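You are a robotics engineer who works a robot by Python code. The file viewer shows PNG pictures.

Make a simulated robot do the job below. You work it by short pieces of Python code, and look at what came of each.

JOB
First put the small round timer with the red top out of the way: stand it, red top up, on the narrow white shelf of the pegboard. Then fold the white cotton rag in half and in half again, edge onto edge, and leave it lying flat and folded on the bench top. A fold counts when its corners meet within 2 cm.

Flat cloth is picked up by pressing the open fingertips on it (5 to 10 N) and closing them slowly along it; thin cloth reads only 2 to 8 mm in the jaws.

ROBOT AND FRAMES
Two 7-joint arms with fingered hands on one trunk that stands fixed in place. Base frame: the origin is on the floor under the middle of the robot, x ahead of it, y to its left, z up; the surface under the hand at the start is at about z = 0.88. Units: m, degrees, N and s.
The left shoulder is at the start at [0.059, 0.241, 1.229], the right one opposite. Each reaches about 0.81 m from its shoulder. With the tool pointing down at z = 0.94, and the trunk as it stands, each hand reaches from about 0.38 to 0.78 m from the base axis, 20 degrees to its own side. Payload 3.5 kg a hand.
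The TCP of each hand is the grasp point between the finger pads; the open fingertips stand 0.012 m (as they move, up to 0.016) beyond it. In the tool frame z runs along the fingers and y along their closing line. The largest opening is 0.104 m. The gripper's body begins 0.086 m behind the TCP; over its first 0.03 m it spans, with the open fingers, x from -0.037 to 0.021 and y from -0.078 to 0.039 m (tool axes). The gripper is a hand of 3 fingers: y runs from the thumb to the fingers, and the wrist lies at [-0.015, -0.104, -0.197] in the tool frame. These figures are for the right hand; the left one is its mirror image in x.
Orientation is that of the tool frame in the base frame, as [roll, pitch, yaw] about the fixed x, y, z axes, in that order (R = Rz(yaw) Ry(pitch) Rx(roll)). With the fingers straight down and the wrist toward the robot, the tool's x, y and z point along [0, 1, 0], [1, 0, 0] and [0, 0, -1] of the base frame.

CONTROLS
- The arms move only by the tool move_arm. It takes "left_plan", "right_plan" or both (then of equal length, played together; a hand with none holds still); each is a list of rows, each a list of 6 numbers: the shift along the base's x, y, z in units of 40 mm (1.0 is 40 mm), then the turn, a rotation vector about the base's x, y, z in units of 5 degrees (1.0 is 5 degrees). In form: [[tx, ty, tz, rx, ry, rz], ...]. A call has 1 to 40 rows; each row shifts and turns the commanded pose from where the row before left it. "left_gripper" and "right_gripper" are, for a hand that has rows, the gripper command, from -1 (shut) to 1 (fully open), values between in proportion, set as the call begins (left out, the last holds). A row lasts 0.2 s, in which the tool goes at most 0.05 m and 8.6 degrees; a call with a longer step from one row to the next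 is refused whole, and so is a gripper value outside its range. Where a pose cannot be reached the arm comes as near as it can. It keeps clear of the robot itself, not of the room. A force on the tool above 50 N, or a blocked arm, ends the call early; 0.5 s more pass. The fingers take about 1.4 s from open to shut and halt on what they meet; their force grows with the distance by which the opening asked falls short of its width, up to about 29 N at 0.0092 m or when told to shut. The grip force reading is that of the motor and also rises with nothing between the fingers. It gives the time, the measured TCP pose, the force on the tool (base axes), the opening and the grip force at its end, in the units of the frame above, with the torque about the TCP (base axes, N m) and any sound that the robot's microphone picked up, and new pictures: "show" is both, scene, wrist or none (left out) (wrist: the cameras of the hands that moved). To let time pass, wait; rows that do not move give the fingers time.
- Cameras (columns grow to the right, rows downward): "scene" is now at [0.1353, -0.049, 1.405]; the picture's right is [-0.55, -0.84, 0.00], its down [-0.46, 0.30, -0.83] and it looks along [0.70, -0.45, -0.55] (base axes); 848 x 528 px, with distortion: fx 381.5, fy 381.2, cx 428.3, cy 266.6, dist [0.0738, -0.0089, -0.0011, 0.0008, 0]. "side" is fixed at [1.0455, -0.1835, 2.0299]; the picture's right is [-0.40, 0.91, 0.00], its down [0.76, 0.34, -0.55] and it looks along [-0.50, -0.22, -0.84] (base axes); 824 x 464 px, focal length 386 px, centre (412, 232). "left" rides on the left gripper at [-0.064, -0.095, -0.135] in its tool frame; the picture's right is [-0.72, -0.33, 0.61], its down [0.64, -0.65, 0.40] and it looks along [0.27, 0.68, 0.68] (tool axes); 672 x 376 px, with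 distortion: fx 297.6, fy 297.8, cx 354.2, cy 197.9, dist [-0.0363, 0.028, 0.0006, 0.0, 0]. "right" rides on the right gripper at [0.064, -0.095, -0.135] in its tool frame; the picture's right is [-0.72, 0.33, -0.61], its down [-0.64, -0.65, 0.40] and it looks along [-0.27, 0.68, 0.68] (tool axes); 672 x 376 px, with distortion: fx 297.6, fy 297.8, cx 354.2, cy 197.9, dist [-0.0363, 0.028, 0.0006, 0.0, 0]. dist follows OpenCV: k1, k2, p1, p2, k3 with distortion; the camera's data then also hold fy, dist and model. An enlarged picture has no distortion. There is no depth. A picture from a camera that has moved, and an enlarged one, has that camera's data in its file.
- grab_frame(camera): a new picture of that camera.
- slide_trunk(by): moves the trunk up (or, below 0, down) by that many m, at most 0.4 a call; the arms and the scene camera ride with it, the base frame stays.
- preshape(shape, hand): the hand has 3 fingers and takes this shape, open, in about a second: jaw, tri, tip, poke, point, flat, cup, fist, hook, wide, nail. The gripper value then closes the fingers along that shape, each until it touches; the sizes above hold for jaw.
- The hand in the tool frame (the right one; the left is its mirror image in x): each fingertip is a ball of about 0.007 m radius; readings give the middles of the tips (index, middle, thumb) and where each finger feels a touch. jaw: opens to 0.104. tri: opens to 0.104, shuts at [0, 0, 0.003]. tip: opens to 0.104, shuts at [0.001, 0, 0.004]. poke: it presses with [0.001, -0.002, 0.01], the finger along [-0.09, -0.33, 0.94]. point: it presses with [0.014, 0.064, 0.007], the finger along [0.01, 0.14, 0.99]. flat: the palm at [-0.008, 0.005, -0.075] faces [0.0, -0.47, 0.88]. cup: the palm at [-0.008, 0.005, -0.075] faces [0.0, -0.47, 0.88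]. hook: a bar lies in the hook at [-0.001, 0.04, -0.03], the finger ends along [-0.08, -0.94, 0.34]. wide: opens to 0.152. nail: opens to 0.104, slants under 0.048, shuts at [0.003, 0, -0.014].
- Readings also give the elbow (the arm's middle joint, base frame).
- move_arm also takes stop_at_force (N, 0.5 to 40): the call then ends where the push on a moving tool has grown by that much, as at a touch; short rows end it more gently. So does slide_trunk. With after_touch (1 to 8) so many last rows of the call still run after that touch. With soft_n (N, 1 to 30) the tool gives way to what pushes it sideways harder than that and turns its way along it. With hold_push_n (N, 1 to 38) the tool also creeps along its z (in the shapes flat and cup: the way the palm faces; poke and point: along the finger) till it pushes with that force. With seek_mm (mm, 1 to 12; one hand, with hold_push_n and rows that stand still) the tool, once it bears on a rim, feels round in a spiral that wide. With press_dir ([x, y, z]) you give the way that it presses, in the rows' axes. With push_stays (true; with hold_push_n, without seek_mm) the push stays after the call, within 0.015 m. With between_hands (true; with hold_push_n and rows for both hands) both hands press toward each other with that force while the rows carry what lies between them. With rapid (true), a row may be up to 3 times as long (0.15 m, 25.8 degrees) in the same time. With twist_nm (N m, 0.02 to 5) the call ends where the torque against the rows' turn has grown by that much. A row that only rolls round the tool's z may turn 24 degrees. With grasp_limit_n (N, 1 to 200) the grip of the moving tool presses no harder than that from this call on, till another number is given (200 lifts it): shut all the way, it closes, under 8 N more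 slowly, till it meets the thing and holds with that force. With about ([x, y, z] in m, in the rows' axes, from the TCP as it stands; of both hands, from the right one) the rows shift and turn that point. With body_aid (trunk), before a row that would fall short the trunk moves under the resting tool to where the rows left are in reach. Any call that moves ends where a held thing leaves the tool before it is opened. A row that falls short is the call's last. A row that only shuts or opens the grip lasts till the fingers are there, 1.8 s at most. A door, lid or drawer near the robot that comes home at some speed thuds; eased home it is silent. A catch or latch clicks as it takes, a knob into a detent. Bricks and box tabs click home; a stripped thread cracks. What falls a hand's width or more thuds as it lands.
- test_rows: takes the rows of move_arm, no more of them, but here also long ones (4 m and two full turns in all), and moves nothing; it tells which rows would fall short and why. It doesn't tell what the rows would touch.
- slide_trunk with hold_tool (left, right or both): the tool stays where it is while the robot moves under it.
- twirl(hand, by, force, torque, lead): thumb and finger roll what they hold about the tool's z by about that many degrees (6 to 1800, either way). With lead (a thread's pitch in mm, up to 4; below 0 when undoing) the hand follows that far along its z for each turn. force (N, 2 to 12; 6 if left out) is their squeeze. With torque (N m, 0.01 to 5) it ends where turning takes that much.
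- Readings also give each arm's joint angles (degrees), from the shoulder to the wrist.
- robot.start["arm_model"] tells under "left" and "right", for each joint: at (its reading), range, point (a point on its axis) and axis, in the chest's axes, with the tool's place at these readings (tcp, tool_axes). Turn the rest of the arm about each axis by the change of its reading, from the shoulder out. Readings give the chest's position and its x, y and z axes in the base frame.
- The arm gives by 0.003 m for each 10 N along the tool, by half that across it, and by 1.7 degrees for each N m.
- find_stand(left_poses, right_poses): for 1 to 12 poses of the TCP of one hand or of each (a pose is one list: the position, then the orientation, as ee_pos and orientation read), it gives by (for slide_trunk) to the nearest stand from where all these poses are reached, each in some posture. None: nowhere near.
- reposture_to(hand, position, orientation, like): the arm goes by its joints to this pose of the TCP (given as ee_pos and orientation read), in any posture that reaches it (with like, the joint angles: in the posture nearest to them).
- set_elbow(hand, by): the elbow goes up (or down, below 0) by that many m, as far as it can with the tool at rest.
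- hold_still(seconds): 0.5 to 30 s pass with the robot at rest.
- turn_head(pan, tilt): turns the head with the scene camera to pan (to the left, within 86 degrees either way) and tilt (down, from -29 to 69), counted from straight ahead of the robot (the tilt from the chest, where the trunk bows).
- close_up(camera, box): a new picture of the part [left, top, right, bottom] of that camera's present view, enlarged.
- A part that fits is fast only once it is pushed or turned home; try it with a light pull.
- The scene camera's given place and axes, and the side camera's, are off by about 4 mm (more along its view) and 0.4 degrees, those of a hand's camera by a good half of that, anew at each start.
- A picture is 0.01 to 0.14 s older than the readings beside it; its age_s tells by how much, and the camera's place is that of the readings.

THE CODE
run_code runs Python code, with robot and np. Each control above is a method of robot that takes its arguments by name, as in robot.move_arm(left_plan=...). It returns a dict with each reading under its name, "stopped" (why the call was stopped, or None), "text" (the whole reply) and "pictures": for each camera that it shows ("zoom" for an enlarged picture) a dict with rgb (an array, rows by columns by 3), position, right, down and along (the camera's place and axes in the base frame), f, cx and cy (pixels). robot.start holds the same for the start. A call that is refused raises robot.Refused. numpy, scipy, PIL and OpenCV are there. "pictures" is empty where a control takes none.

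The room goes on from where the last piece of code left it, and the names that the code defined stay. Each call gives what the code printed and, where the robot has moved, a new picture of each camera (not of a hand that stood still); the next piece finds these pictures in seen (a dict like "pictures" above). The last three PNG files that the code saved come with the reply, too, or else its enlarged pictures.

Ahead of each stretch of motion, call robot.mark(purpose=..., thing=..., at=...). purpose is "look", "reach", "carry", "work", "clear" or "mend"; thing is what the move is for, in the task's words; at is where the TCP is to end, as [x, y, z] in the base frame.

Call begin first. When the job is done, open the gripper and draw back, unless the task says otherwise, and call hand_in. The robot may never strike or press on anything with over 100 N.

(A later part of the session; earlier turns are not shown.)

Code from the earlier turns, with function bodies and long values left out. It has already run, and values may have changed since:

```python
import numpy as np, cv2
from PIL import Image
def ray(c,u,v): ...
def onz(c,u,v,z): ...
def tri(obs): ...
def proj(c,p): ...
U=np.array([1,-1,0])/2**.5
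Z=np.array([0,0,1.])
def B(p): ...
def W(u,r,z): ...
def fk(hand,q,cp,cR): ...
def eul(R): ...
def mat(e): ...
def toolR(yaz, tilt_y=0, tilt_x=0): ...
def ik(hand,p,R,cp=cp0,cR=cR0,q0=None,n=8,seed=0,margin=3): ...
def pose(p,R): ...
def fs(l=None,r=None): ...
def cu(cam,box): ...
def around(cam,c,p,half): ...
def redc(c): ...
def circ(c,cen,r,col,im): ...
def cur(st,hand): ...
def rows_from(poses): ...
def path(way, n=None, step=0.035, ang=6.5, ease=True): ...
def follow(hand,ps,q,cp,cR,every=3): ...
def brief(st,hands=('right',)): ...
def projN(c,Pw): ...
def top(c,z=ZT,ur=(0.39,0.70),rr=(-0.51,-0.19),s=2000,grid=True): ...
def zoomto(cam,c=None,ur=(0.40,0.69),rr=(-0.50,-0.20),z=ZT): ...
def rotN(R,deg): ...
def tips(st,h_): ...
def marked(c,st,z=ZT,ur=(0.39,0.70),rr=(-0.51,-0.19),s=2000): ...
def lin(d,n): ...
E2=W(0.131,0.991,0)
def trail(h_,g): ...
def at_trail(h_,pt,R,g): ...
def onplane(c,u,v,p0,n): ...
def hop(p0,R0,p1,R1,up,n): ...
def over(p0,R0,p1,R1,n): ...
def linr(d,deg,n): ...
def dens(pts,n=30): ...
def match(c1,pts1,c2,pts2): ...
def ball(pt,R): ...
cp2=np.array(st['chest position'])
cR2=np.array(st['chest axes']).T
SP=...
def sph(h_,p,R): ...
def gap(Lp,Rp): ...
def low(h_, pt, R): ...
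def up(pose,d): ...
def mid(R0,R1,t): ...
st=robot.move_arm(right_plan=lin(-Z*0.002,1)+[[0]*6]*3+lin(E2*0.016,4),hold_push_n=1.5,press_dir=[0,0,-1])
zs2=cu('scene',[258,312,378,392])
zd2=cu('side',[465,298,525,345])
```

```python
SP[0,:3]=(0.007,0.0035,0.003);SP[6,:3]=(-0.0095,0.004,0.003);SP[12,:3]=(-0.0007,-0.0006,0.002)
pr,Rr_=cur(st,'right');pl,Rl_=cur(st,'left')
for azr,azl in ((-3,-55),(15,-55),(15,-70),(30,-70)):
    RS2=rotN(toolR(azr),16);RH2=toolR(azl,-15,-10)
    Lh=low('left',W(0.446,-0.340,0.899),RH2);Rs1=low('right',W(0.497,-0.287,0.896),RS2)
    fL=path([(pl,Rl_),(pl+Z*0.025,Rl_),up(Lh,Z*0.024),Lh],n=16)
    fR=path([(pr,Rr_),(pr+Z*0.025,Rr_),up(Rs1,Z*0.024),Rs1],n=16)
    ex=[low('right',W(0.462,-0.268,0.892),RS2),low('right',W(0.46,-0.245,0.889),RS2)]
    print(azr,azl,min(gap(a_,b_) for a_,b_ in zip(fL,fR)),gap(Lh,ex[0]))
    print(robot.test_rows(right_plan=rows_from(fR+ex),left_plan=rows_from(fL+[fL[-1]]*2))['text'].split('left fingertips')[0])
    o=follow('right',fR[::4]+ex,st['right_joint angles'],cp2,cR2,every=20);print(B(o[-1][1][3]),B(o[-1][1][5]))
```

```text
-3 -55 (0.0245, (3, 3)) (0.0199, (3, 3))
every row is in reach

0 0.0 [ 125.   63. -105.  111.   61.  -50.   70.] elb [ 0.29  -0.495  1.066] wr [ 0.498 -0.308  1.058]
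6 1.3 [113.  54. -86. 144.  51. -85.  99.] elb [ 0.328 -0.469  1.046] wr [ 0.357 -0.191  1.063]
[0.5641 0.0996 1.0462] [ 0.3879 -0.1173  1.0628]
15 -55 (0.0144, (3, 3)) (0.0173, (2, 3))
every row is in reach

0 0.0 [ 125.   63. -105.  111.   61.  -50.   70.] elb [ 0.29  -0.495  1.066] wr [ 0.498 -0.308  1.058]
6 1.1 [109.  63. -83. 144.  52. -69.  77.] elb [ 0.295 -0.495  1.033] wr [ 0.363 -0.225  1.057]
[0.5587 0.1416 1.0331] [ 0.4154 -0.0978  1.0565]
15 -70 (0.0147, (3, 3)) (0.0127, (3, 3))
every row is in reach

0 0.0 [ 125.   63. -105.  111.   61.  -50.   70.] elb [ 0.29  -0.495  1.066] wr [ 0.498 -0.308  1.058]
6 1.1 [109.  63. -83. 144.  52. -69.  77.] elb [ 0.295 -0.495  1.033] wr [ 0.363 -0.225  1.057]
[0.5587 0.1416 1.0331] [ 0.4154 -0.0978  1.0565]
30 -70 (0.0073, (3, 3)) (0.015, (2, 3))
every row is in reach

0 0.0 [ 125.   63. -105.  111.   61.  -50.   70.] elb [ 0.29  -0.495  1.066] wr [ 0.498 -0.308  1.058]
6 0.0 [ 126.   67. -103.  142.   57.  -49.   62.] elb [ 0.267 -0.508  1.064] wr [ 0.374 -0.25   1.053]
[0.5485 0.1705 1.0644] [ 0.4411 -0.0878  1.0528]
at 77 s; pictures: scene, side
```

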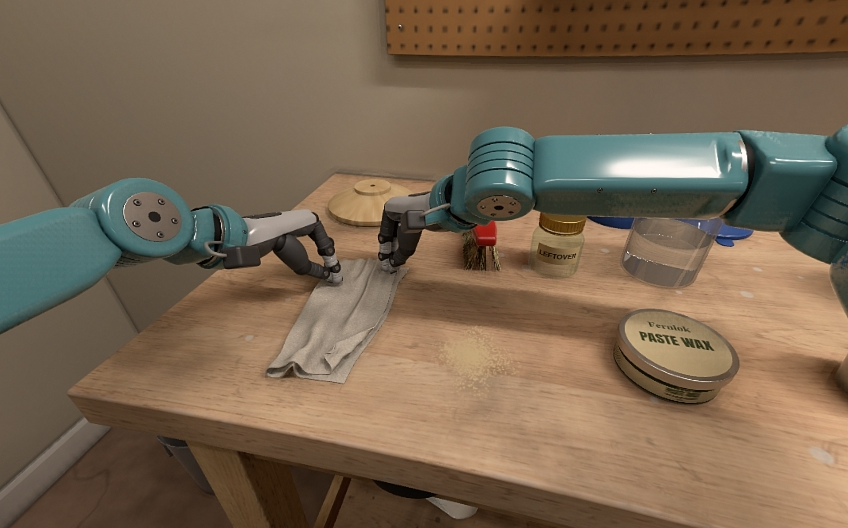

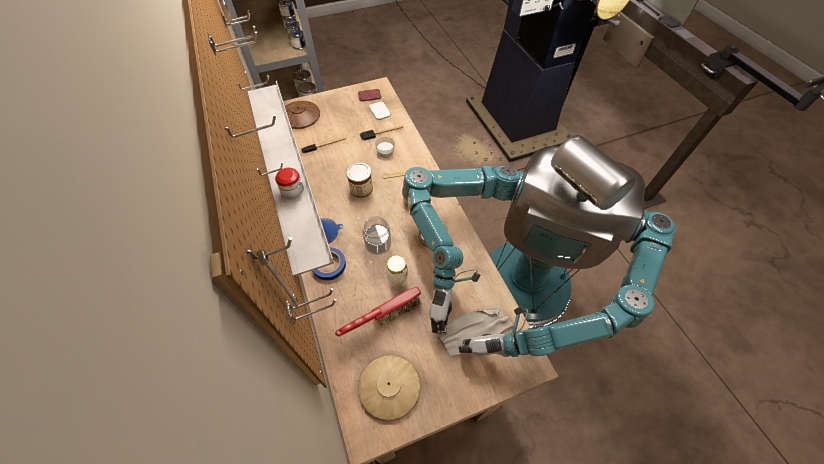

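```python
RS2=rotN(toolR(0),9);RH2=toolR(-55,-21,-12)
Lh=low('left',W(0.446,-0.341,0.899),RH2);Rs1=low('right',W(0.497,-0.287,0.896),RS2)
fL=path([(pl,Rl_),(pl+Z*0.025,Rl_),up(Lh,Z*0.024),Lh],n=15)
fR=path([(pr,Rr_),(pr+Z*0.025,Rr_),up(Rs1,Z*0.024),Rs1],n=15)
ex=[low('right',W(0.462,-0.268,0.892),RS2),low('right',W(0.46,-0.245,0.889),RS2)]
gm=min(gap(a_,b_) for a_,b_ in zip(fL,fR));print(gm,gap(Lh,ex[0]))
tt=robot.test_rows(right_plan=rows_from(fR+ex),left_plan=rows_from(fL+[fL[-1]]*2))['text'];print(tt[:100])
o=follow('right',fR[::4]+ex,st['right_joint angles'],cp2,cR2,every=20);print(B(o[-1][1][3]),B(o[-1][1][5]))
if tt.startswith('every') and gm[0]>0.01:
    robot.mark(purpose='mend',thing='white cotton rag',at=[float(x) for x in Rs1[0]])
    st=robot.move_arm(right_plan=rows_from(fR),left_plan=rows_from(fL));brief(st,('left','right'))
    for h_ in('left','right'): print(h_,[B(t) for t in tips(st,h_)])
    zs=cu('scene',[250,280,400,400]);zl=cu('left',[300,150,500,330]);zr=cu('right',[230,170,410,320])
```

```text
(0.0237, (3, 3)) (0.0184, (2, 3))
every row is in reach
left fingertips at the last pose, as now bent (base frame): [[0.541, -0.079, 0
0 0.0 [ 125.   63. -105.  111.   61.  -50.   70.] elb [ 0.29  -0.495  1.066] wr [ 0.498 -0.308  1.058]
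5 0.0 [ 132.   51. -103.  140.   60.  -77.   98.] elb [ 0.329 -0.456  1.106] wr [ 0.37  -0.181  1.075]
[0.5547 0.0899 1.1056] [ 0.3895 -0.134   1.0751]
t 80.6 stopped None
left {'ee_pos': [0.5491, -0.0761, 0.9021], 'orientation': [168.1, 21.0, 34.7], 'ft_force': [-0.5, 0.5, -0.7], 'grip_width': 0.0, 'gripper_force': 28.6, 'fingertips': [[-0.0054, 0.0002, 0.0027], [0.0096, 0.0063, 0.0045], [0.0024, 0.0026, -0.0005]], 'joint angles': [124.5, 23.0, -105.9, 96.3, 108.9, -27.5, 21.3], 'elbow': [0.4095, 0.3347, 1.1018]}
right {'ee_pos': [0.5515, -0.1396, 0.9003], 'orientation': [174.4, -6.4, 90.3], 'ft_force': [-0.5, 0.7, -0.9], 'grip_width': 0.0, 'gripper_force': 29.0, 'fingertips': [[0.0071, 0.0035, 0.0032], [-0.0093, 0.0039, 0.0029], [-0.0007, -0.0006, 0.002]], 'joint angles': [129.3, 47.0, -102.3, 127.2, 61.2, -72.6, 89.1], 'elbow': [0.3415, -0.4415, 1.1036]}
left [array([ 0.4418, -0.3284,  0.9016]), array([ 0.4505, -0.3409,  0.8958]), array([ 0.445 , -0.3366,  0.9022])]
right [array([ 0.4861, -0.2991,  0.8983]), array([ 0.498 , -0.2879,  0.8968]), array([ 0.4887, -0.2906,  0.8982])]
at 81 s; pictures: scene, right, left, side, 276_zoom.png, 277_zoom.png, 278_zoom.png
```

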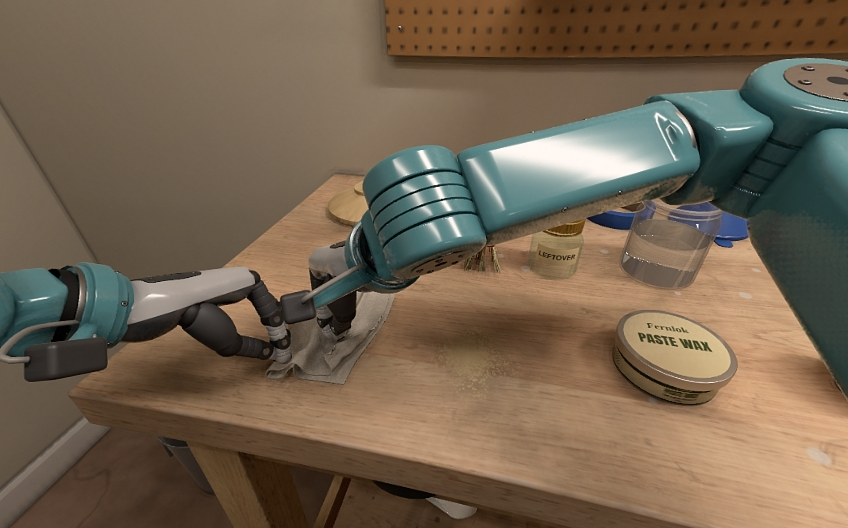

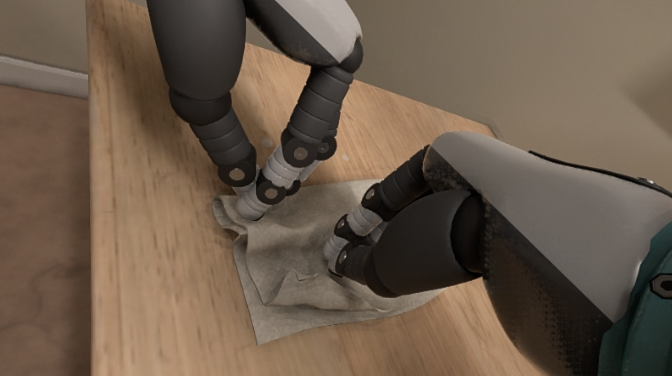

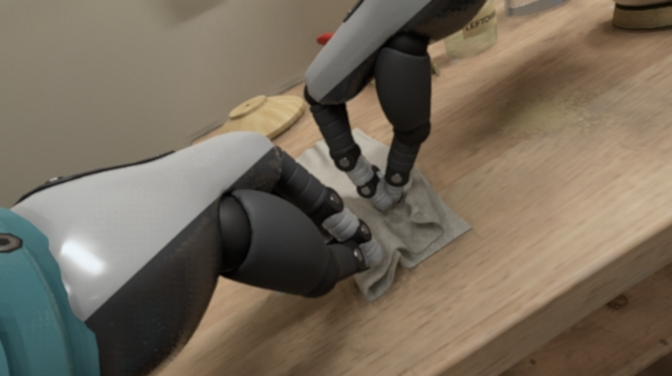

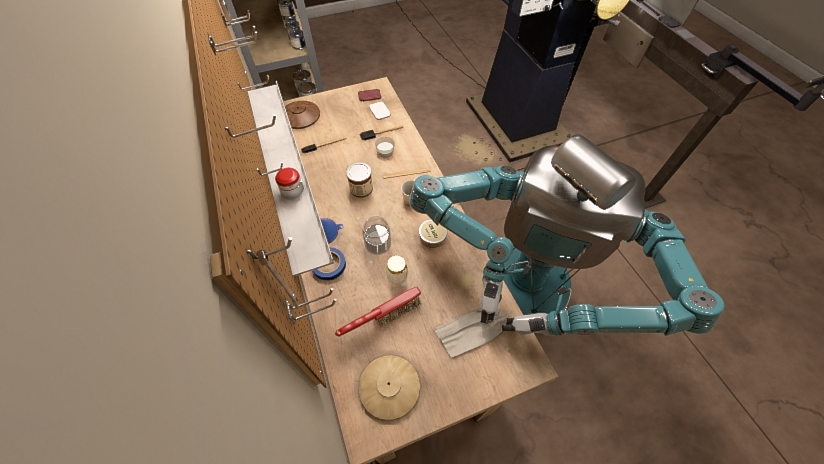

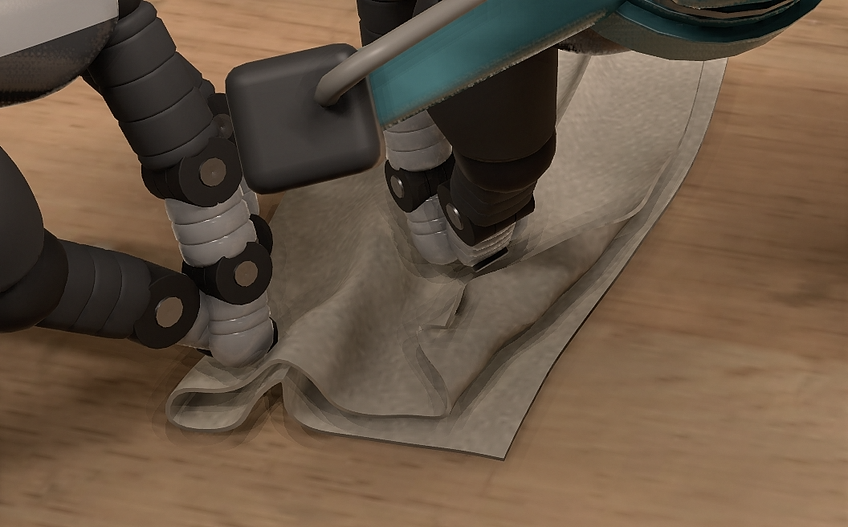

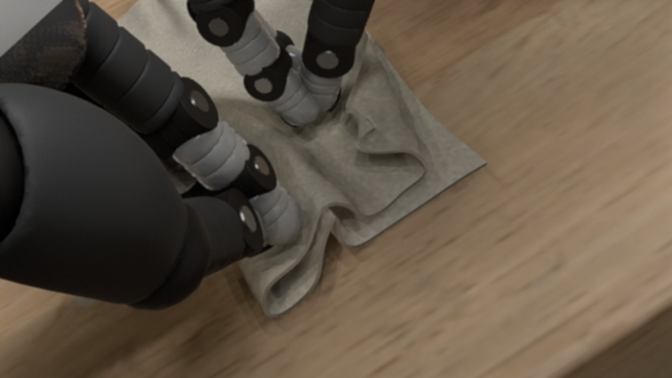

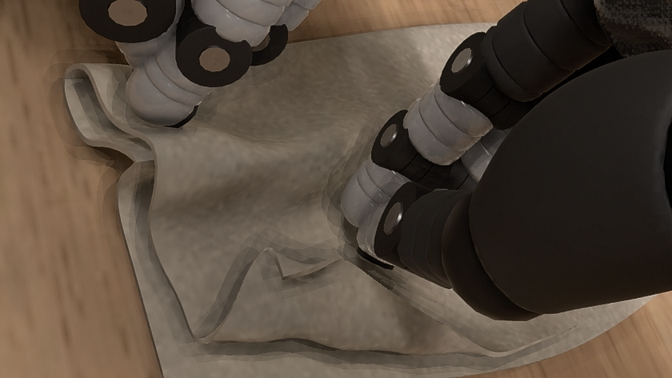

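```python
st=robot.move_arm(left_plan=lin(-Z*0.004,2)+[[0]*6]*4,hold_push_n=5,press_dir=[0,0,-1],push_stays=True);brief(st,('left',))
st=robot.move_arm(right_plan=lin(W(-0.002,0.002,-0.004),1)+lin(W(-0.014,0.007,-0.0005),3)+lin(W(-0.018,0.008,0),4));brief(st,('left','right'))
for h_ in('left','right'): print(h_,[B(t) for t in tips(st,h_)])
zs=cu('scene',[250,280,400,400]);zl=cu('left',[340,150,520,320]);zr=cu('right',[230,170,410,320])
```

```text
t 81.9 stopped None
left {'ee_pos': [0.5481, -0.0778, 0.8943], 'orientation': [167.8, 21.1, 34.7], 'ft_force': [0.2, 0.7, 4.8], 'mean force': [0.18, 0.41, 4.54], 'grip_width': 0.0, 'gripper_force': 28.8, 'fingertips': [[-0.007, -0.0011, 0.0024], [0.0096, 0.0063, 0.0045], [0.0024, 0.0026, -0.0005]], 'joint angles': [123.7, 22.9, -106.5, 96.5, 107.7, -26.3, 21.8], 'elbow': [0.4092, 0.3363, 1.0973]}
t 83.9 stopped None
left {'ee_pos': [0.5482, -0.0778, 0.8943], 'orientation': [167.8, 21.0, 34.7], 'ft_force': [-0.7, 0.6, 4.3], 'grip_width': 0.0, 'gripper_force': 28.6, 'fingertips': [[-0.007, -0.0011, 0.0024], [0.0096, 0.0063, 0.0045], [0.0024, 0.0026, -0.0005]], 'joint angles': [124.4, 23.0, -106.4, 96.9, 107.7, -26.5, 22.2], 'elbow': [0.4131, 0.3327, 1.0952]}
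right {'ee_pos': [0.5133, -0.1282, 0.8958], 'orientation': [174.3, -6.4, 90.3], 'ft_force': [-0.1, -0.8, -0.1], 'grip_width': 0.0, 'gripper_force': 28.6, 'fingertips': [[0.0071, 0.0035, 0.0032], [-0.0093, 0.0039, 0.0029], [-0.0007, -0.0006, 0.002]], 'joint angles': [131.5, 46.1, -102.4, 134.8, 61.2, -76.5, 96.4], 'elbow': [0.3455, -0.4386, 1.1054]}
left [array([ 0.4408, -0.3254,  0.8944]), array([ 0.451 , -0.3391,  0.888 ]), array([ 0.4455, -0.3348,  0.8944])]
right [array([ 0.451 , -0.2802,  0.8938]), array([ 0.4629, -0.269 ,  0.8923]), array([ 0.4537, -0.2717,  0.8937])]
at 84 s; pictures: scene, right, left, side, 282_zoom.png, 283_zoom.png, 284_zoom.png
```

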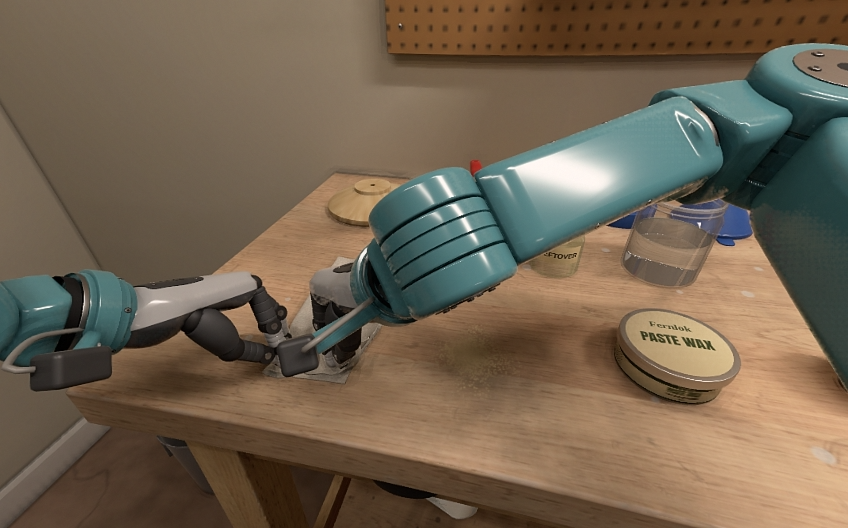

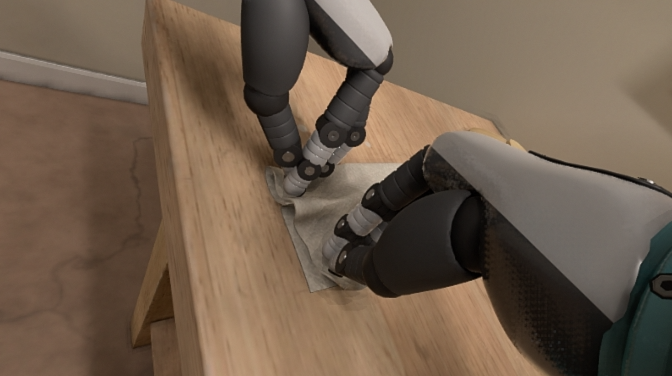

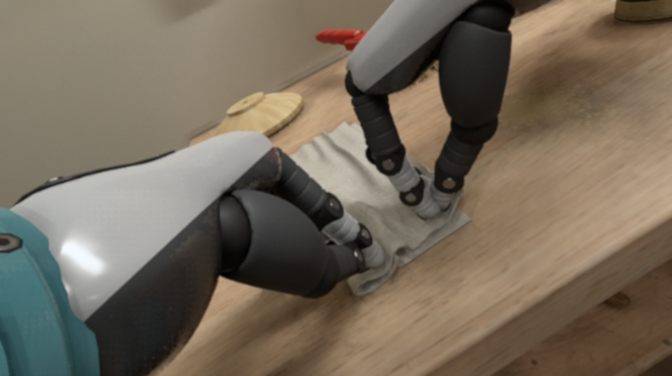

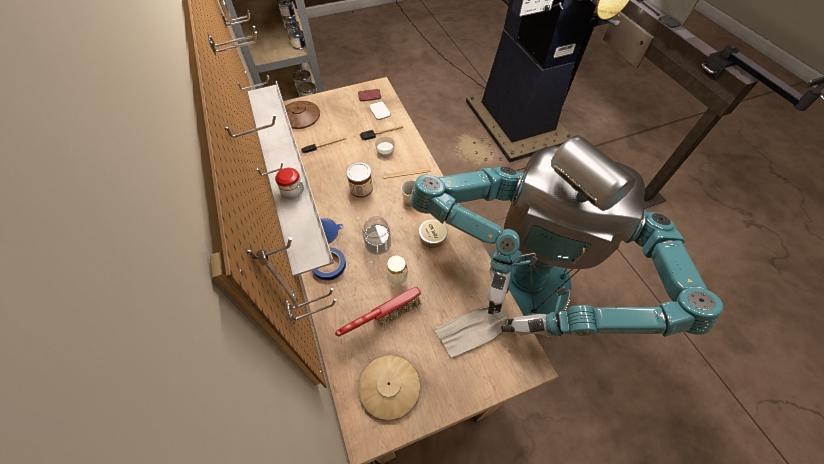

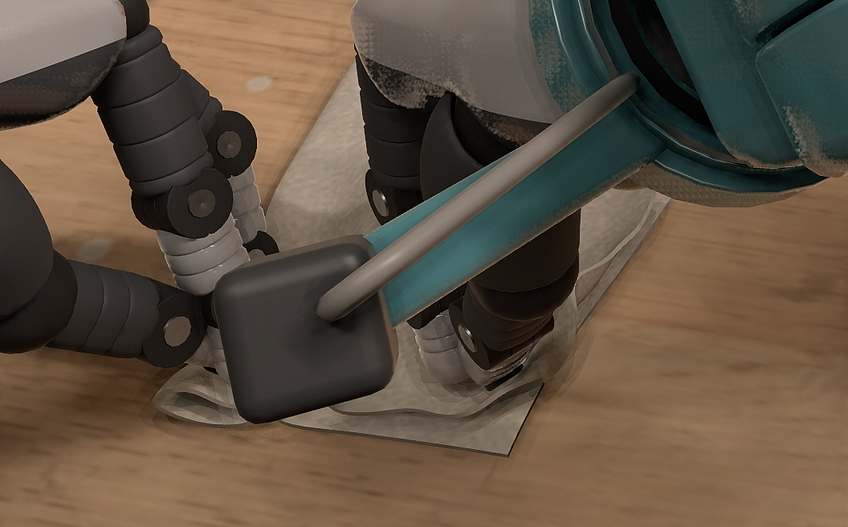

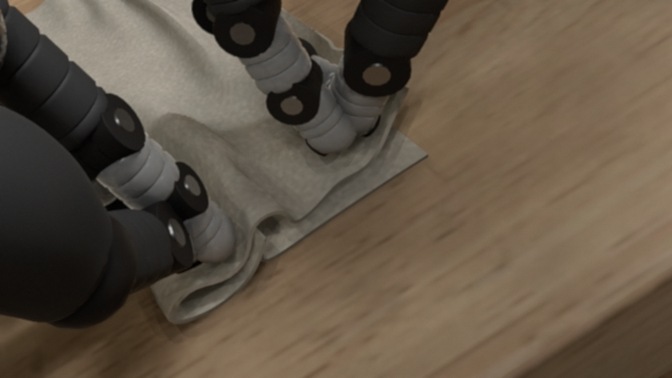

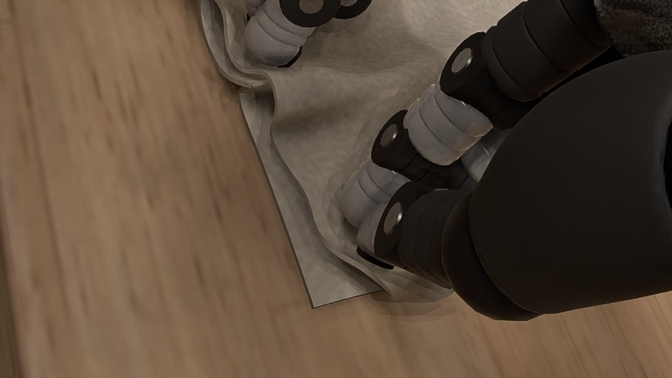

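```python
st=robot.move_arm(right_plan=lin(-Z*0.002,1)+[[0]*6]*3+lin(W(-0.003,0.02,0),5),hold_push_n=2.5,press_dir=[0,0,-1]);brief(st,('left','right'))
for h_ in('left','right'): print(h_,[B(t) for t in tips(st,h_)])
zs=cu('scene',[250,280,400,400]);zl=cu('left',[340,150,520,320]);zr=cu('right',[230,150,410,320])
```

```text
t 88.6 stopped None
left {'ee_pos': [0.5479, -0.0779, 0.8943], 'orientation': [167.7, 21.1, 34.7], 'ft_force': [-0.5, 0.0, 4.3], 'grip_width': 0.0, 'gripper_force': 29.2, 'fingertips': [[-0.0065, -0.0024, 0.003], [0.0096, 0.0063, 0.0045], [0.0024, 0.0026, -0.0005]], 'joint angles': [124.3, 23.0, -106.4, 96.9, 107.7, -26.5, 22.1], 'elbow': [0.4131, 0.3327, 1.0952]}
right {'ee_pos': [0.4987, -0.1394, 0.893], 'orientation': [174.1, -6.6, 90.3], 'ft_force': [1.3, 0.9, 3.2], 'grip_width': 0.0, 'gripper_force': 29.4, 'fingertips': [[0.0071, 0.0035, 0.0032], [-0.0093, 0.0039, 0.0029], [-0.0007, -0.0006, 0.002]], 'joint angles': [131.5, 49.4, -102.2, 139.0, 60.7, -77.6, 97.1], 'elbow': [0.3315, -0.4513, 1.1025]}
left [array([ 0.4395, -0.3255,  0.8934]), array([ 0.4509, -0.3388,  0.888 ]), array([ 0.4454, -0.3345,  0.8944])]
right [array([ 0.4486, -0.262 ,  0.891 ]), array([ 0.4605, -0.2507,  0.8895]), array([ 0.4513, -0.2535,  0.8909])]
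at 89 s; pictures: scene, right, side, 287_zoom.png, 288_zoom.png, 289_zoom.png
```

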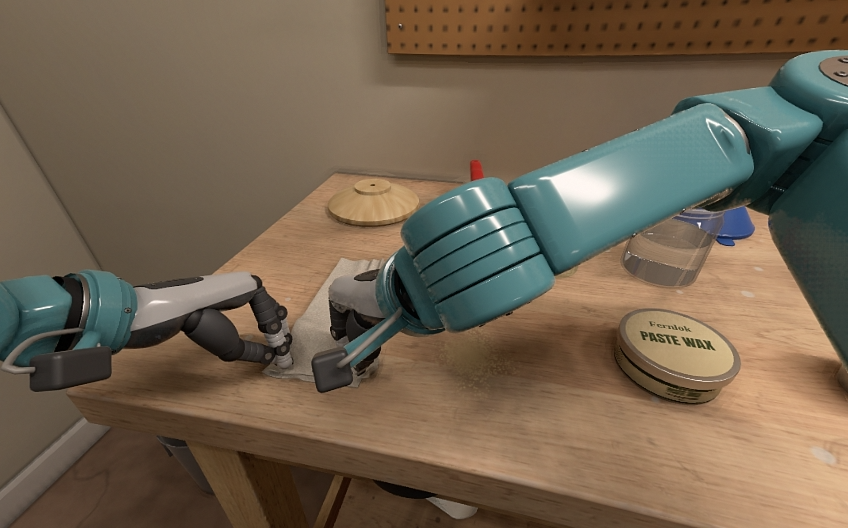

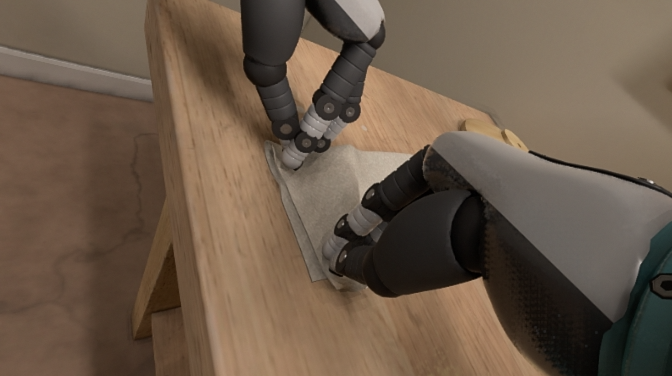

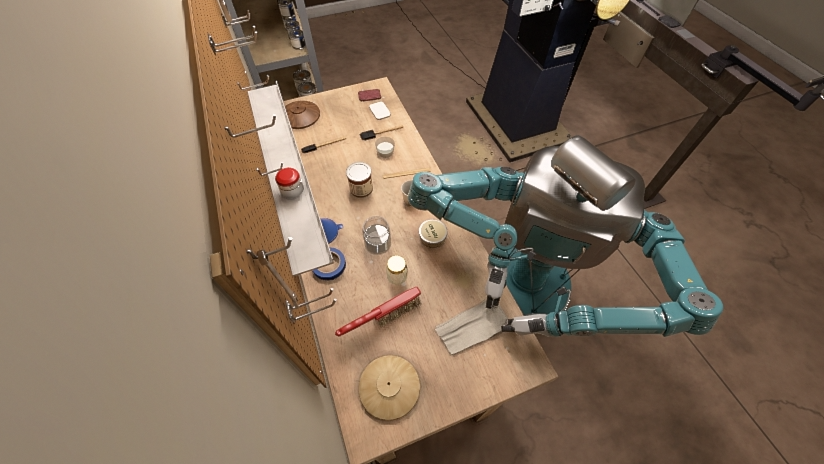

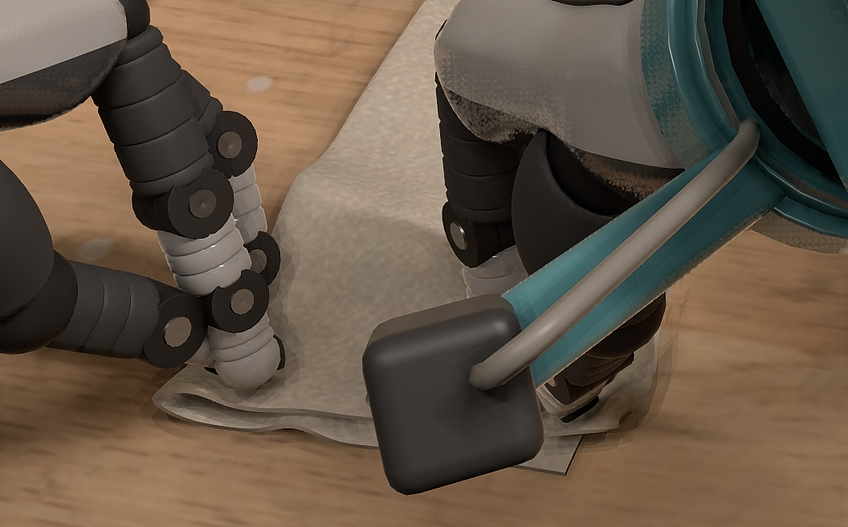

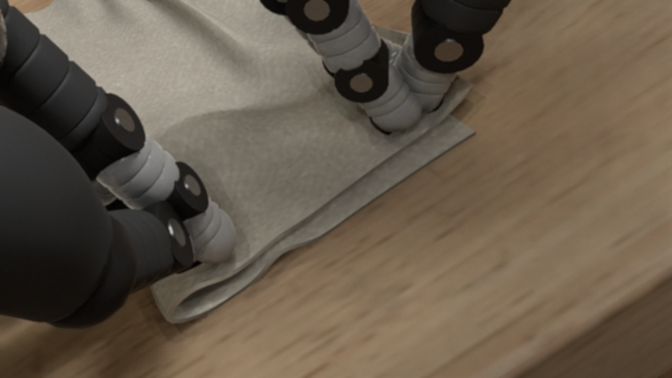

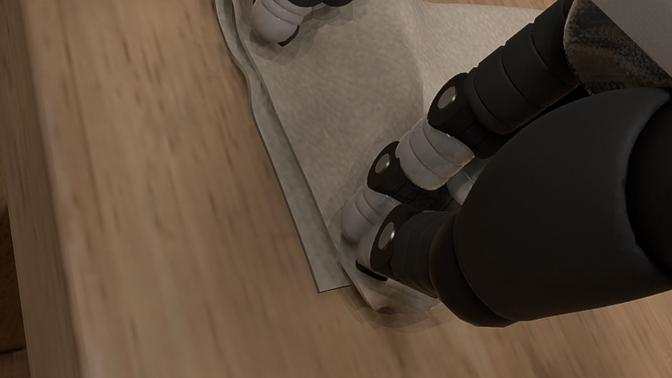

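```python
pr,Rr_=cur(st,'right');pl,Rl_=cur(st,'left')
robot.mark(purpose='clear',thing='white cotton rag',at=[float(x) for x in pr+W(0.07,0.05,0.07)])
fR=path([(pr,Rr_),(pr+Z*0.025,Rr_),(pr+W(0.07,0.05,0.07),Rr_)],n=7);fL=path([(pl,Rl_),(pl+Z*0.025,Rl_),(pl+W(0.0,-0.04,0.06),Rl_)],n=7)
st=robot.move_arm(right_plan=rows_from(fR),left_plan=rows_from(fL));brief(st,('left','right'))
zs=cu('scene',[240,245,440,400]);zd=cu('side',[425,285,545,375])
Image.fromarray(np.hstack([top(zd,0.883,(0.40,0.68),(-0.39,-0.21),3000),top(zs,0.883,(0.40,0.68),(-0.39,-0.21),3000)])).save('a.png')
Image.fromarray(zs['rgb']).save('b.png');Image.fromarray(zd['rgb']).save('c.png')
```

```text
t 91.0 stopped None
left {'ee_pos': [0.5772, -0.0489, 0.9511], 'orientation': [168.1, 20.8, 34.8], 'ft_force': [0.5, 0.7, -0.3], 'grip_width': 0.0, 'gripper_force': 28.7, 'fingertips': [[-0.0062, -0.0024, 0.0015], [0.0058, 0.0075, 0.005], [0.0013, 0.0036, 0.0002]], 'joint angles': [124.4, 25.6, -98.1, 89.0, 117.8, -38.5, 10.3], 'elbow': [0.4044, 0.345, 1.1005]}
right {'ee_pos': [0.5122, -0.2242, 0.9617], 'orientation': [174.2, -6.5, 90.4], 'ft_force': [-0.4, -0.2, 0.2], 'grip_width': 0.0, 'gripper_force': 28.6, 'fingertips': [[0.0071, 0.0035, 0.0032], [-0.0093, 0.0039, 0.0029], [-0.0007, -0.0006, 0.002]], 'joint angles': [139.0, 66.2, -97.0, 132.7, 76.1, -75.6, 71.9], 'elbow': [0.2597, -0.5068, 1.0983]}
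at 91 s; pictures: scene, right, left, side, a.png, b.png, c.png
```

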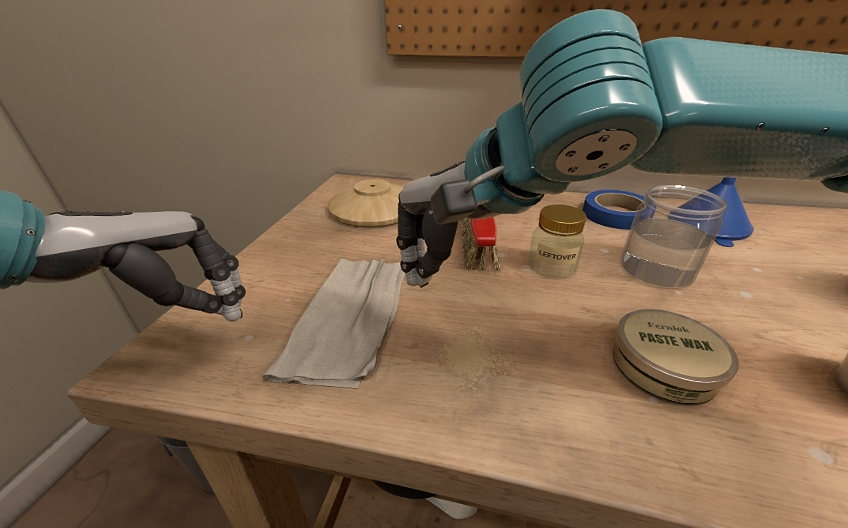

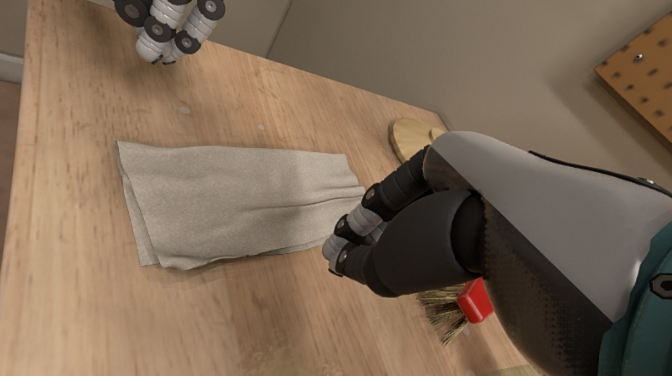

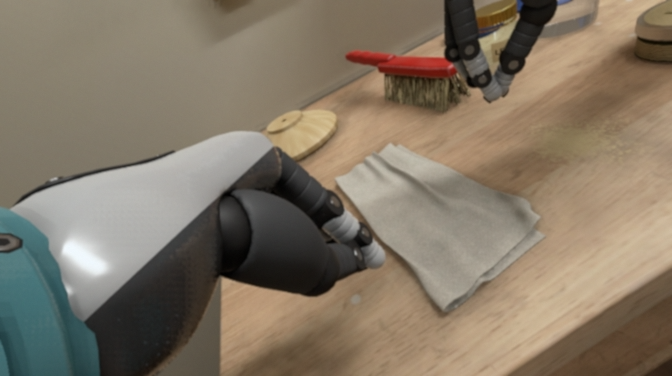

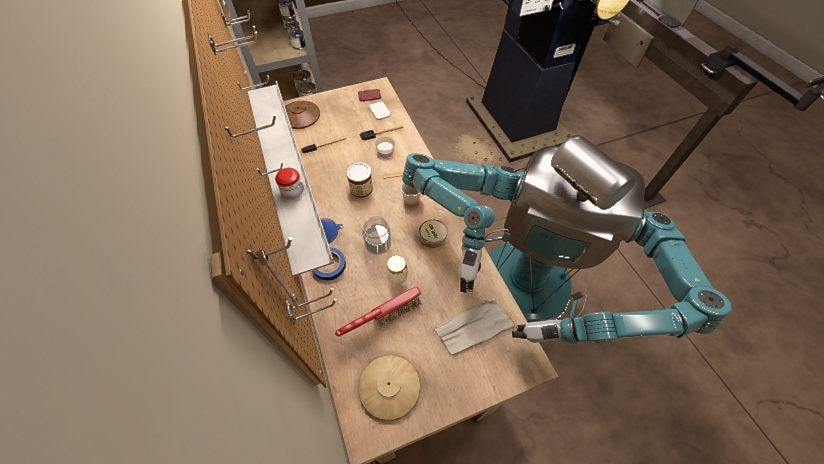

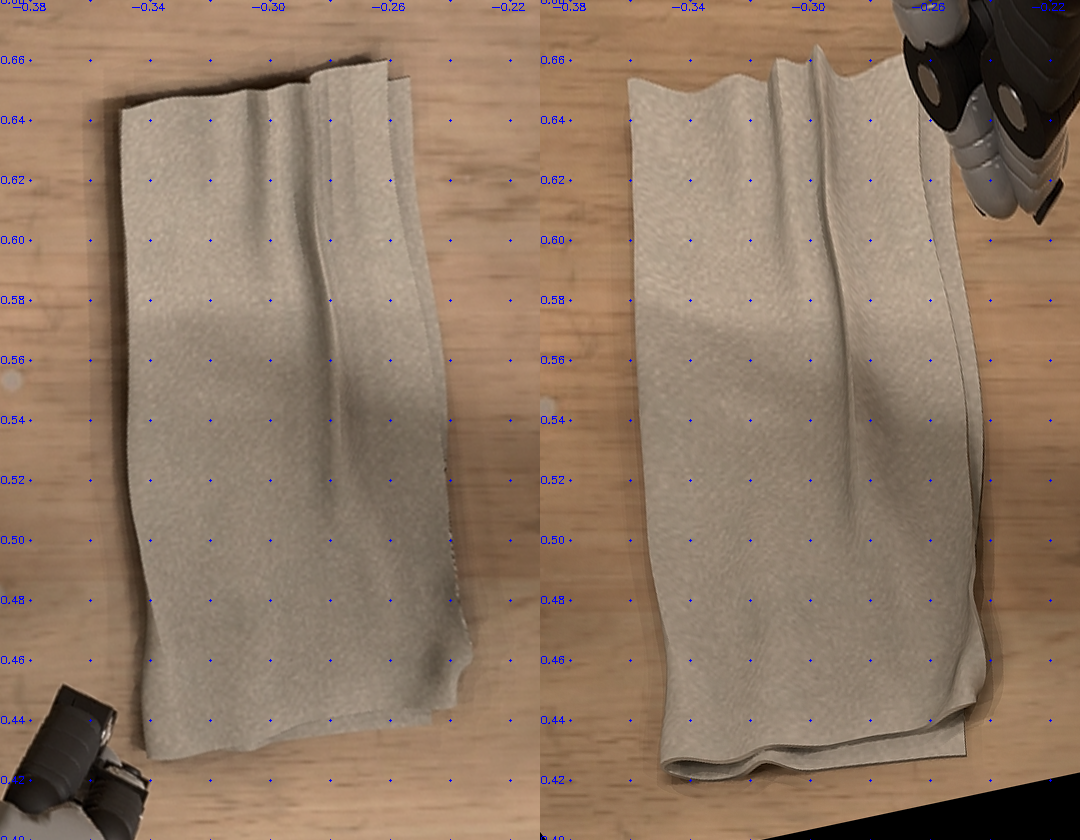

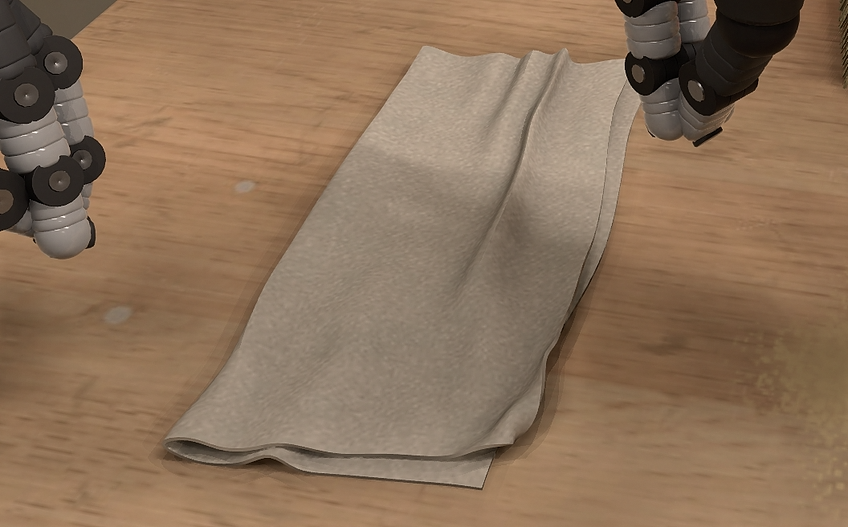

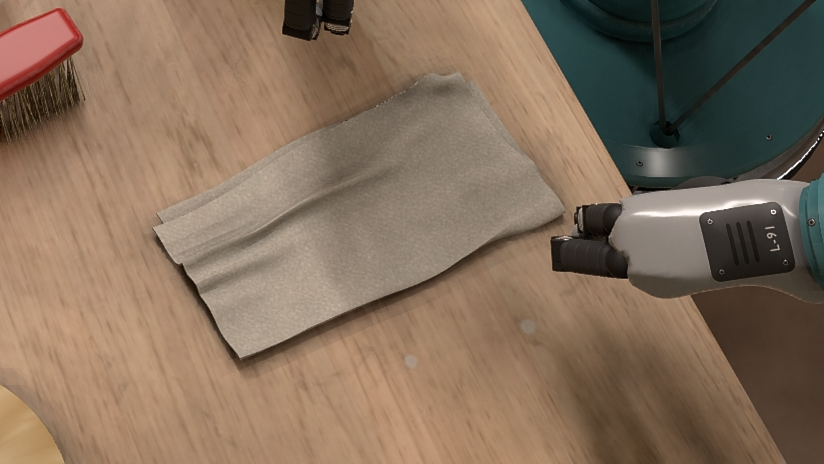

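```python
c=seen['right'];print([B(onz(c,u,v,0.8795)) for u,v in ((27,20),(17,140),(8,230))])
c=seen['left'];print([B(onz(c,u,v,0.8795)) for u,v in ((436,375),(550,291),(670,205))])
zr=cu('right',[0,100,230,300]);zl=cu('left',[420,180,672,376])
cp2=np.array(st['chest position']);cR2=np.array(st['chest axes']).T
pl,Rl_=cur(st,'left')
for az,pit in ((-45,45),(-45,55),(-52,45),(-52,55)):
    G=W(0.368,-0.292,0.882);RG=toolR(az,0,-pit)
    fL=path([(pl,Rl_),(W(0.335,-0.33,0.90),RG),(W(0.335,-0.292,0.88),RG),(G,RG),(W(0.40,-0.292,0.94),toolR(az,0,-25)),(W(0.47,-0.292,0.985),toolR(-45,0,-8)),(W(0.565,-0.292,0.905),toolR(-45,0,3))],n=24,ease=False)
    print(az,pit,robot.test_rows(left_plan=rows_from(fL))['text'].split('left fingertips')[0])
    if az==-45 and pit==55: o=follow('left',fL,st['left_joint angles'],cp2,cR2,every=3)
```

```text
[array([ 0.3776, -0.4608,  0.8795]), array([ 0.3771, -0.3409,  0.8795]), array([ 0.3774, -0.2782,  0.8795])]
[array([ 0.3977, -0.3728,  0.8795]), array([ 0.4019, -0.2826,  0.8795]), array([ 0.4066, -0.1775,  0.8795])]
-45 45 left hand would fall short: row 9, 10, 24 (row 9: joint 4 at its end (1 is at the shoulder); short by 0.02 m and 3.0 degrees; another posture of the arm reaches the last pose; with body_aid the robot looks for a place from which the rows are in reach)

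-45 55 left hand would fall short: row 9, 10, 24 (row 9: joint 4 at its end (1 is at the shoulder); short by 0.011 m and 3.0 degrees; another posture of the arm reaches the last pose; with body_aid the robot looks for a place from which the rows are in reach)

0 0.0 [125.  25. -98.  89. 118. -38.  11.] elb [0.404 0.345 1.101] wr [0.557 0.111 1.106]
3 0.0 [ 126.   39. -104.  114.   71.  -22.   49.] elb [0.37  0.411 1.097] wr [0.48  0.155 1.068]
6 0.0 [ 99.  48. -84. 134.  20. -38.  73.] elb [0.352 0.444 0.99 ] wr [0.399 0.169 1.005]
9 4.1 [ 109.   42. -119.  144.  -35.  -61.  110.] elb [0.37  0.426 1.014] wr [0.328 0.164 0.924]
12 0.0 [ 127.   16. -134.  139.  -25.  -80.  129.] elb [0.416 0.302 1.104] wr [0.326 0.109 0.923]
15 0.0 [ 145.   16. -125.  136.    7.  -55.  127.] elb [0.376 0.302 1.189] wr [0.351 0.084 1.015]
18 0.0 [ 164.    7. -127.  117.   52.  -23.  105.] elb [0.313 0.253 1.265] wr [0.4   0.034 1.114]
21 0.0 [ 150.   -3. -115.   82.  112.  -39.   38.] elb [0.362 0.2   1.215] wr [ 0.482 -0.048  1.167]
24 0.0 [ 128.  -19. -108.   45.  110.  -54.   19.] elb [0.392 0.115 1.109] wr [ 0.55  -0.116  1.107]
-52 45 left hand would fall short: row 9 (row 9: joint 4 at its end (1 is at the shoulder); short by 0.013 m and 1.0 degrees; another posture of the arm reaches the last pose; with body_aid the robot looks for a place from which the rows are in reach)

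-52 55 every row is in reach
at 91 s; pictures: scene, side, 295_zoom.png, 296_zoom.png
```

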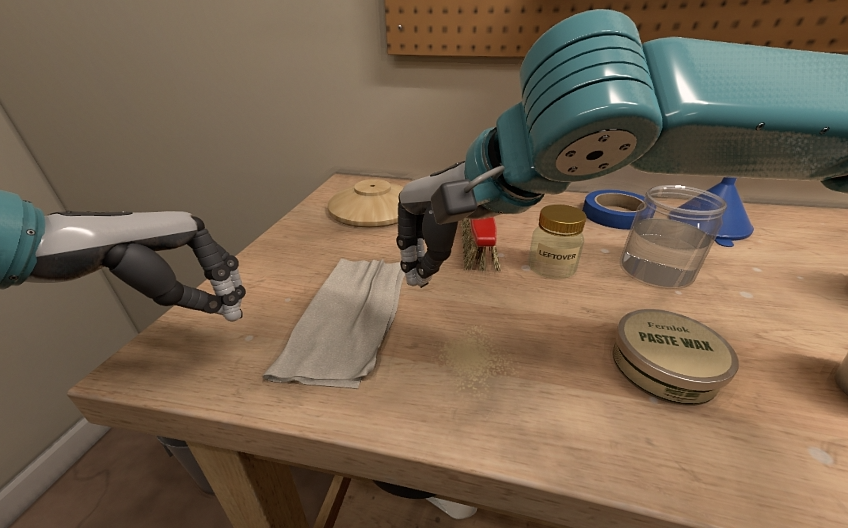

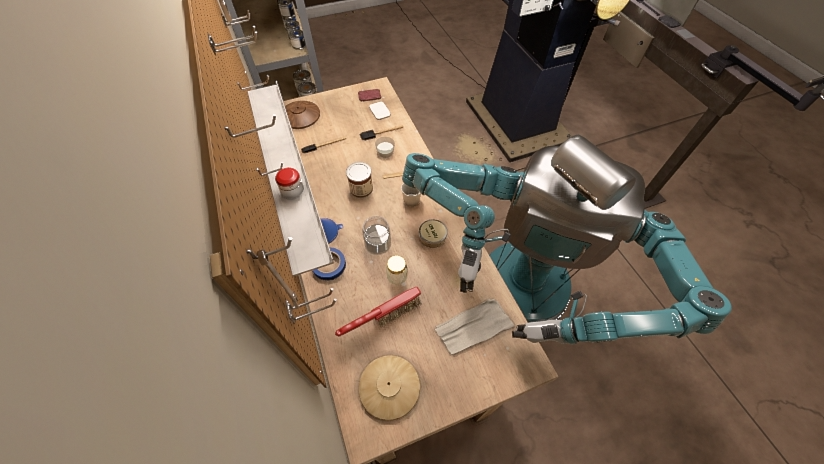

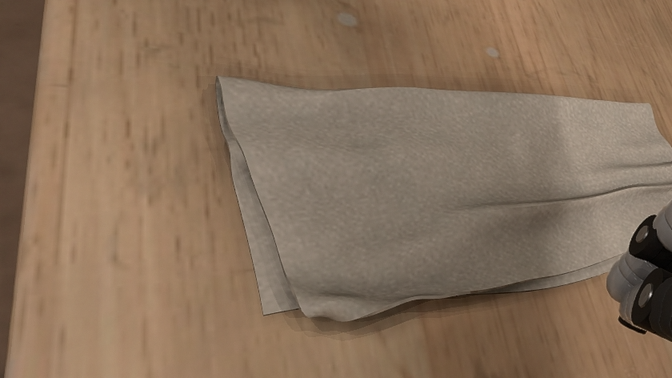

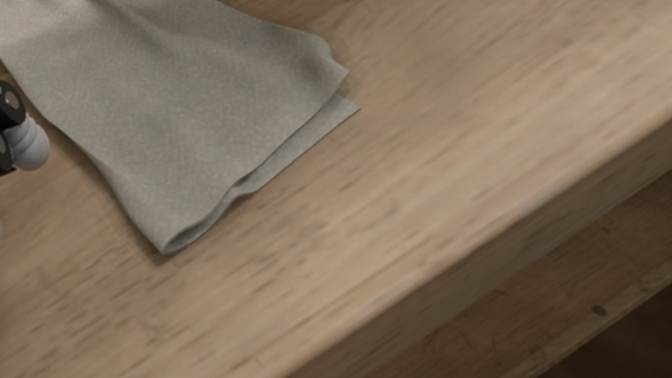

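```python
pr,Rr_=cur(st,'right')
RD=toolR(0);RG=toolR(-52,0,-52)
D0=(W(0.468,-0.283,0.897),RD);Lw=(W(0.345,-0.385,0.915),RG)
fR=path([(pr,Rr_),up(D0,Z*0.02),D0],n=12)
fL=path([(pl,Rl_),(W(0.38,-0.39,0.945),mid(Rl_,RG,0.6)),Lw],n=12)
ex=[up(D0,-U*0.075-Z*0.004)]
print(min(gap(a_,b_) for a_,b_ in zip(fL,fR)),gap(Lw,ex[0]))
tt=robot.test_rows(right_plan=rows_from(fR+ex),left_plan=rows_from(fL+[fL[-1]]))['text'];print(tt[:300])
o=follow('right',fR[::4]+ex,st['right_joint angles'],cp2,cR2,every=20);print(B(o[-1][1][3]),B(o[-1][1][5]))
if tt.startswith('every'):
    robot.mark(purpose='reach',thing='white cotton rag',at=[float(x) for x in D0[0]])
    st=robot.move_arm(right_plan=rows_from(fR),left_plan=rows_from(fL),left_gripper=-0.4);brief(st,('left','right'))
    robot.mark(purpose='work',thing='white cotton rag',at=[float(x) for x in ex[0][0]])
    st=robot.move_arm(right_plan=lin(-Z*0.002,1)+[[0]*6]*3+lin(-U*0.035,6),hold_push_n=2.5,press_dir=[0,0,-1]);brief(st)
    print([B(t) for t in tips(st,'right')])
    zd=cu('side',[425,280,555,375]);zl=zoomto('left',ur=(0.35,0.5),rr=(-0.36,-0.22))
```

```text
(0.0954, (5, 20)) (0.0708, (1, 4))
every row is in reach
left fingertips at the last pose, as now bent (base frame): [[0.511, 0.026, 0.912], [0.526, 0.027, 0.918], [0.518, 0.028, 0.918]]
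right fingertips at the last pose, as now bent (base frame): [[0.482, -0.071, 0.889], [0.482, -0.087, 0.89], [0.478, -0.079, 0.891]]
0 0.0 [139.  66. -97. 133.  76. -76.  72.] elb [ 0.258 -0.504  1.098] wr [ 0.389 -0.261  1.145]
4 0.0 [ 133.   31. -100.  131.   72.  -85.  102.] elb [ 0.38  -0.369  1.136] wr [ 0.374 -0.093  1.09 ]
[ 0.5299 -0.0079  1.1356] [ 0.3298 -0.1985  1.0903]
t 93.9 stopped None
left {'ee_pos': [0.513, 0.0308, 0.9164], 'orientation': [128.2, 0.2, 38.2], 'ft_force': [-1.0, 0.6, 0.5], 'grip_width': 0.0319, 'gripper_force': 0.0, 'fingertips': [[-0.0061, 0.0233, 0.0034], [0.0109, 0.0226, 0.0037], [0.0001, -0.0228, 0.0026]], 'joint angles': [77.9, 56.4, -73.3, 135.8, -2.9, -25.1, 74.8], 'elbow': [0.2997, 0.4748, 0.9383]}
right {'ee_pos': [0.5318, -0.1289, 0.8964], 'orientation': [179.6, -0.3, 89.8], 'ft_force': [0.0, -0.5, 0.0], 'grip_width': 0.0, 'gripper_force': 28.6, 'fingertips': [[0.0071, 0.0035, 0.0032], [-0.0093, 0.0039, 0.0029], [-0.0007, -0.0006, 0.002]], 'joint angles': [131.3, 40.5, -102.1, 125.0, 68.9, -79.2, 88.0], 'elbow': [0.3608, -0.4117, 1.1189]}
t 96.2 stopped None
right {'ee_pos': [0.5084, -0.105, 0.8926], 'orientation': [179.6, -0.3, 89.7], 'ft_force': [0.8, -0.6, 1.2], 'grip_width': 0.0, 'gripper_force': 28.6, 'fingertips': [[0.0071, 0.0035, 0.0032], [-0.0093, 0.0039, 0.0029], [-0.0007, -0.0006, 0.002]], 'joint angles': [130.9, 36.4, -100.7, 128.5, 68.8, -82.5, 95.0], 'elbow': [0.37, -0.3966, 1.1234]}
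[array([ 0.4312, -0.2928,  0.8895]), array([ 0.4431, -0.2814,  0.8897]), array([ 0.4338, -0.2843,  0.8906])]
at 96 s; pictures: scene, right, left, side, 305_zoom.png, 307_zoom.png
```

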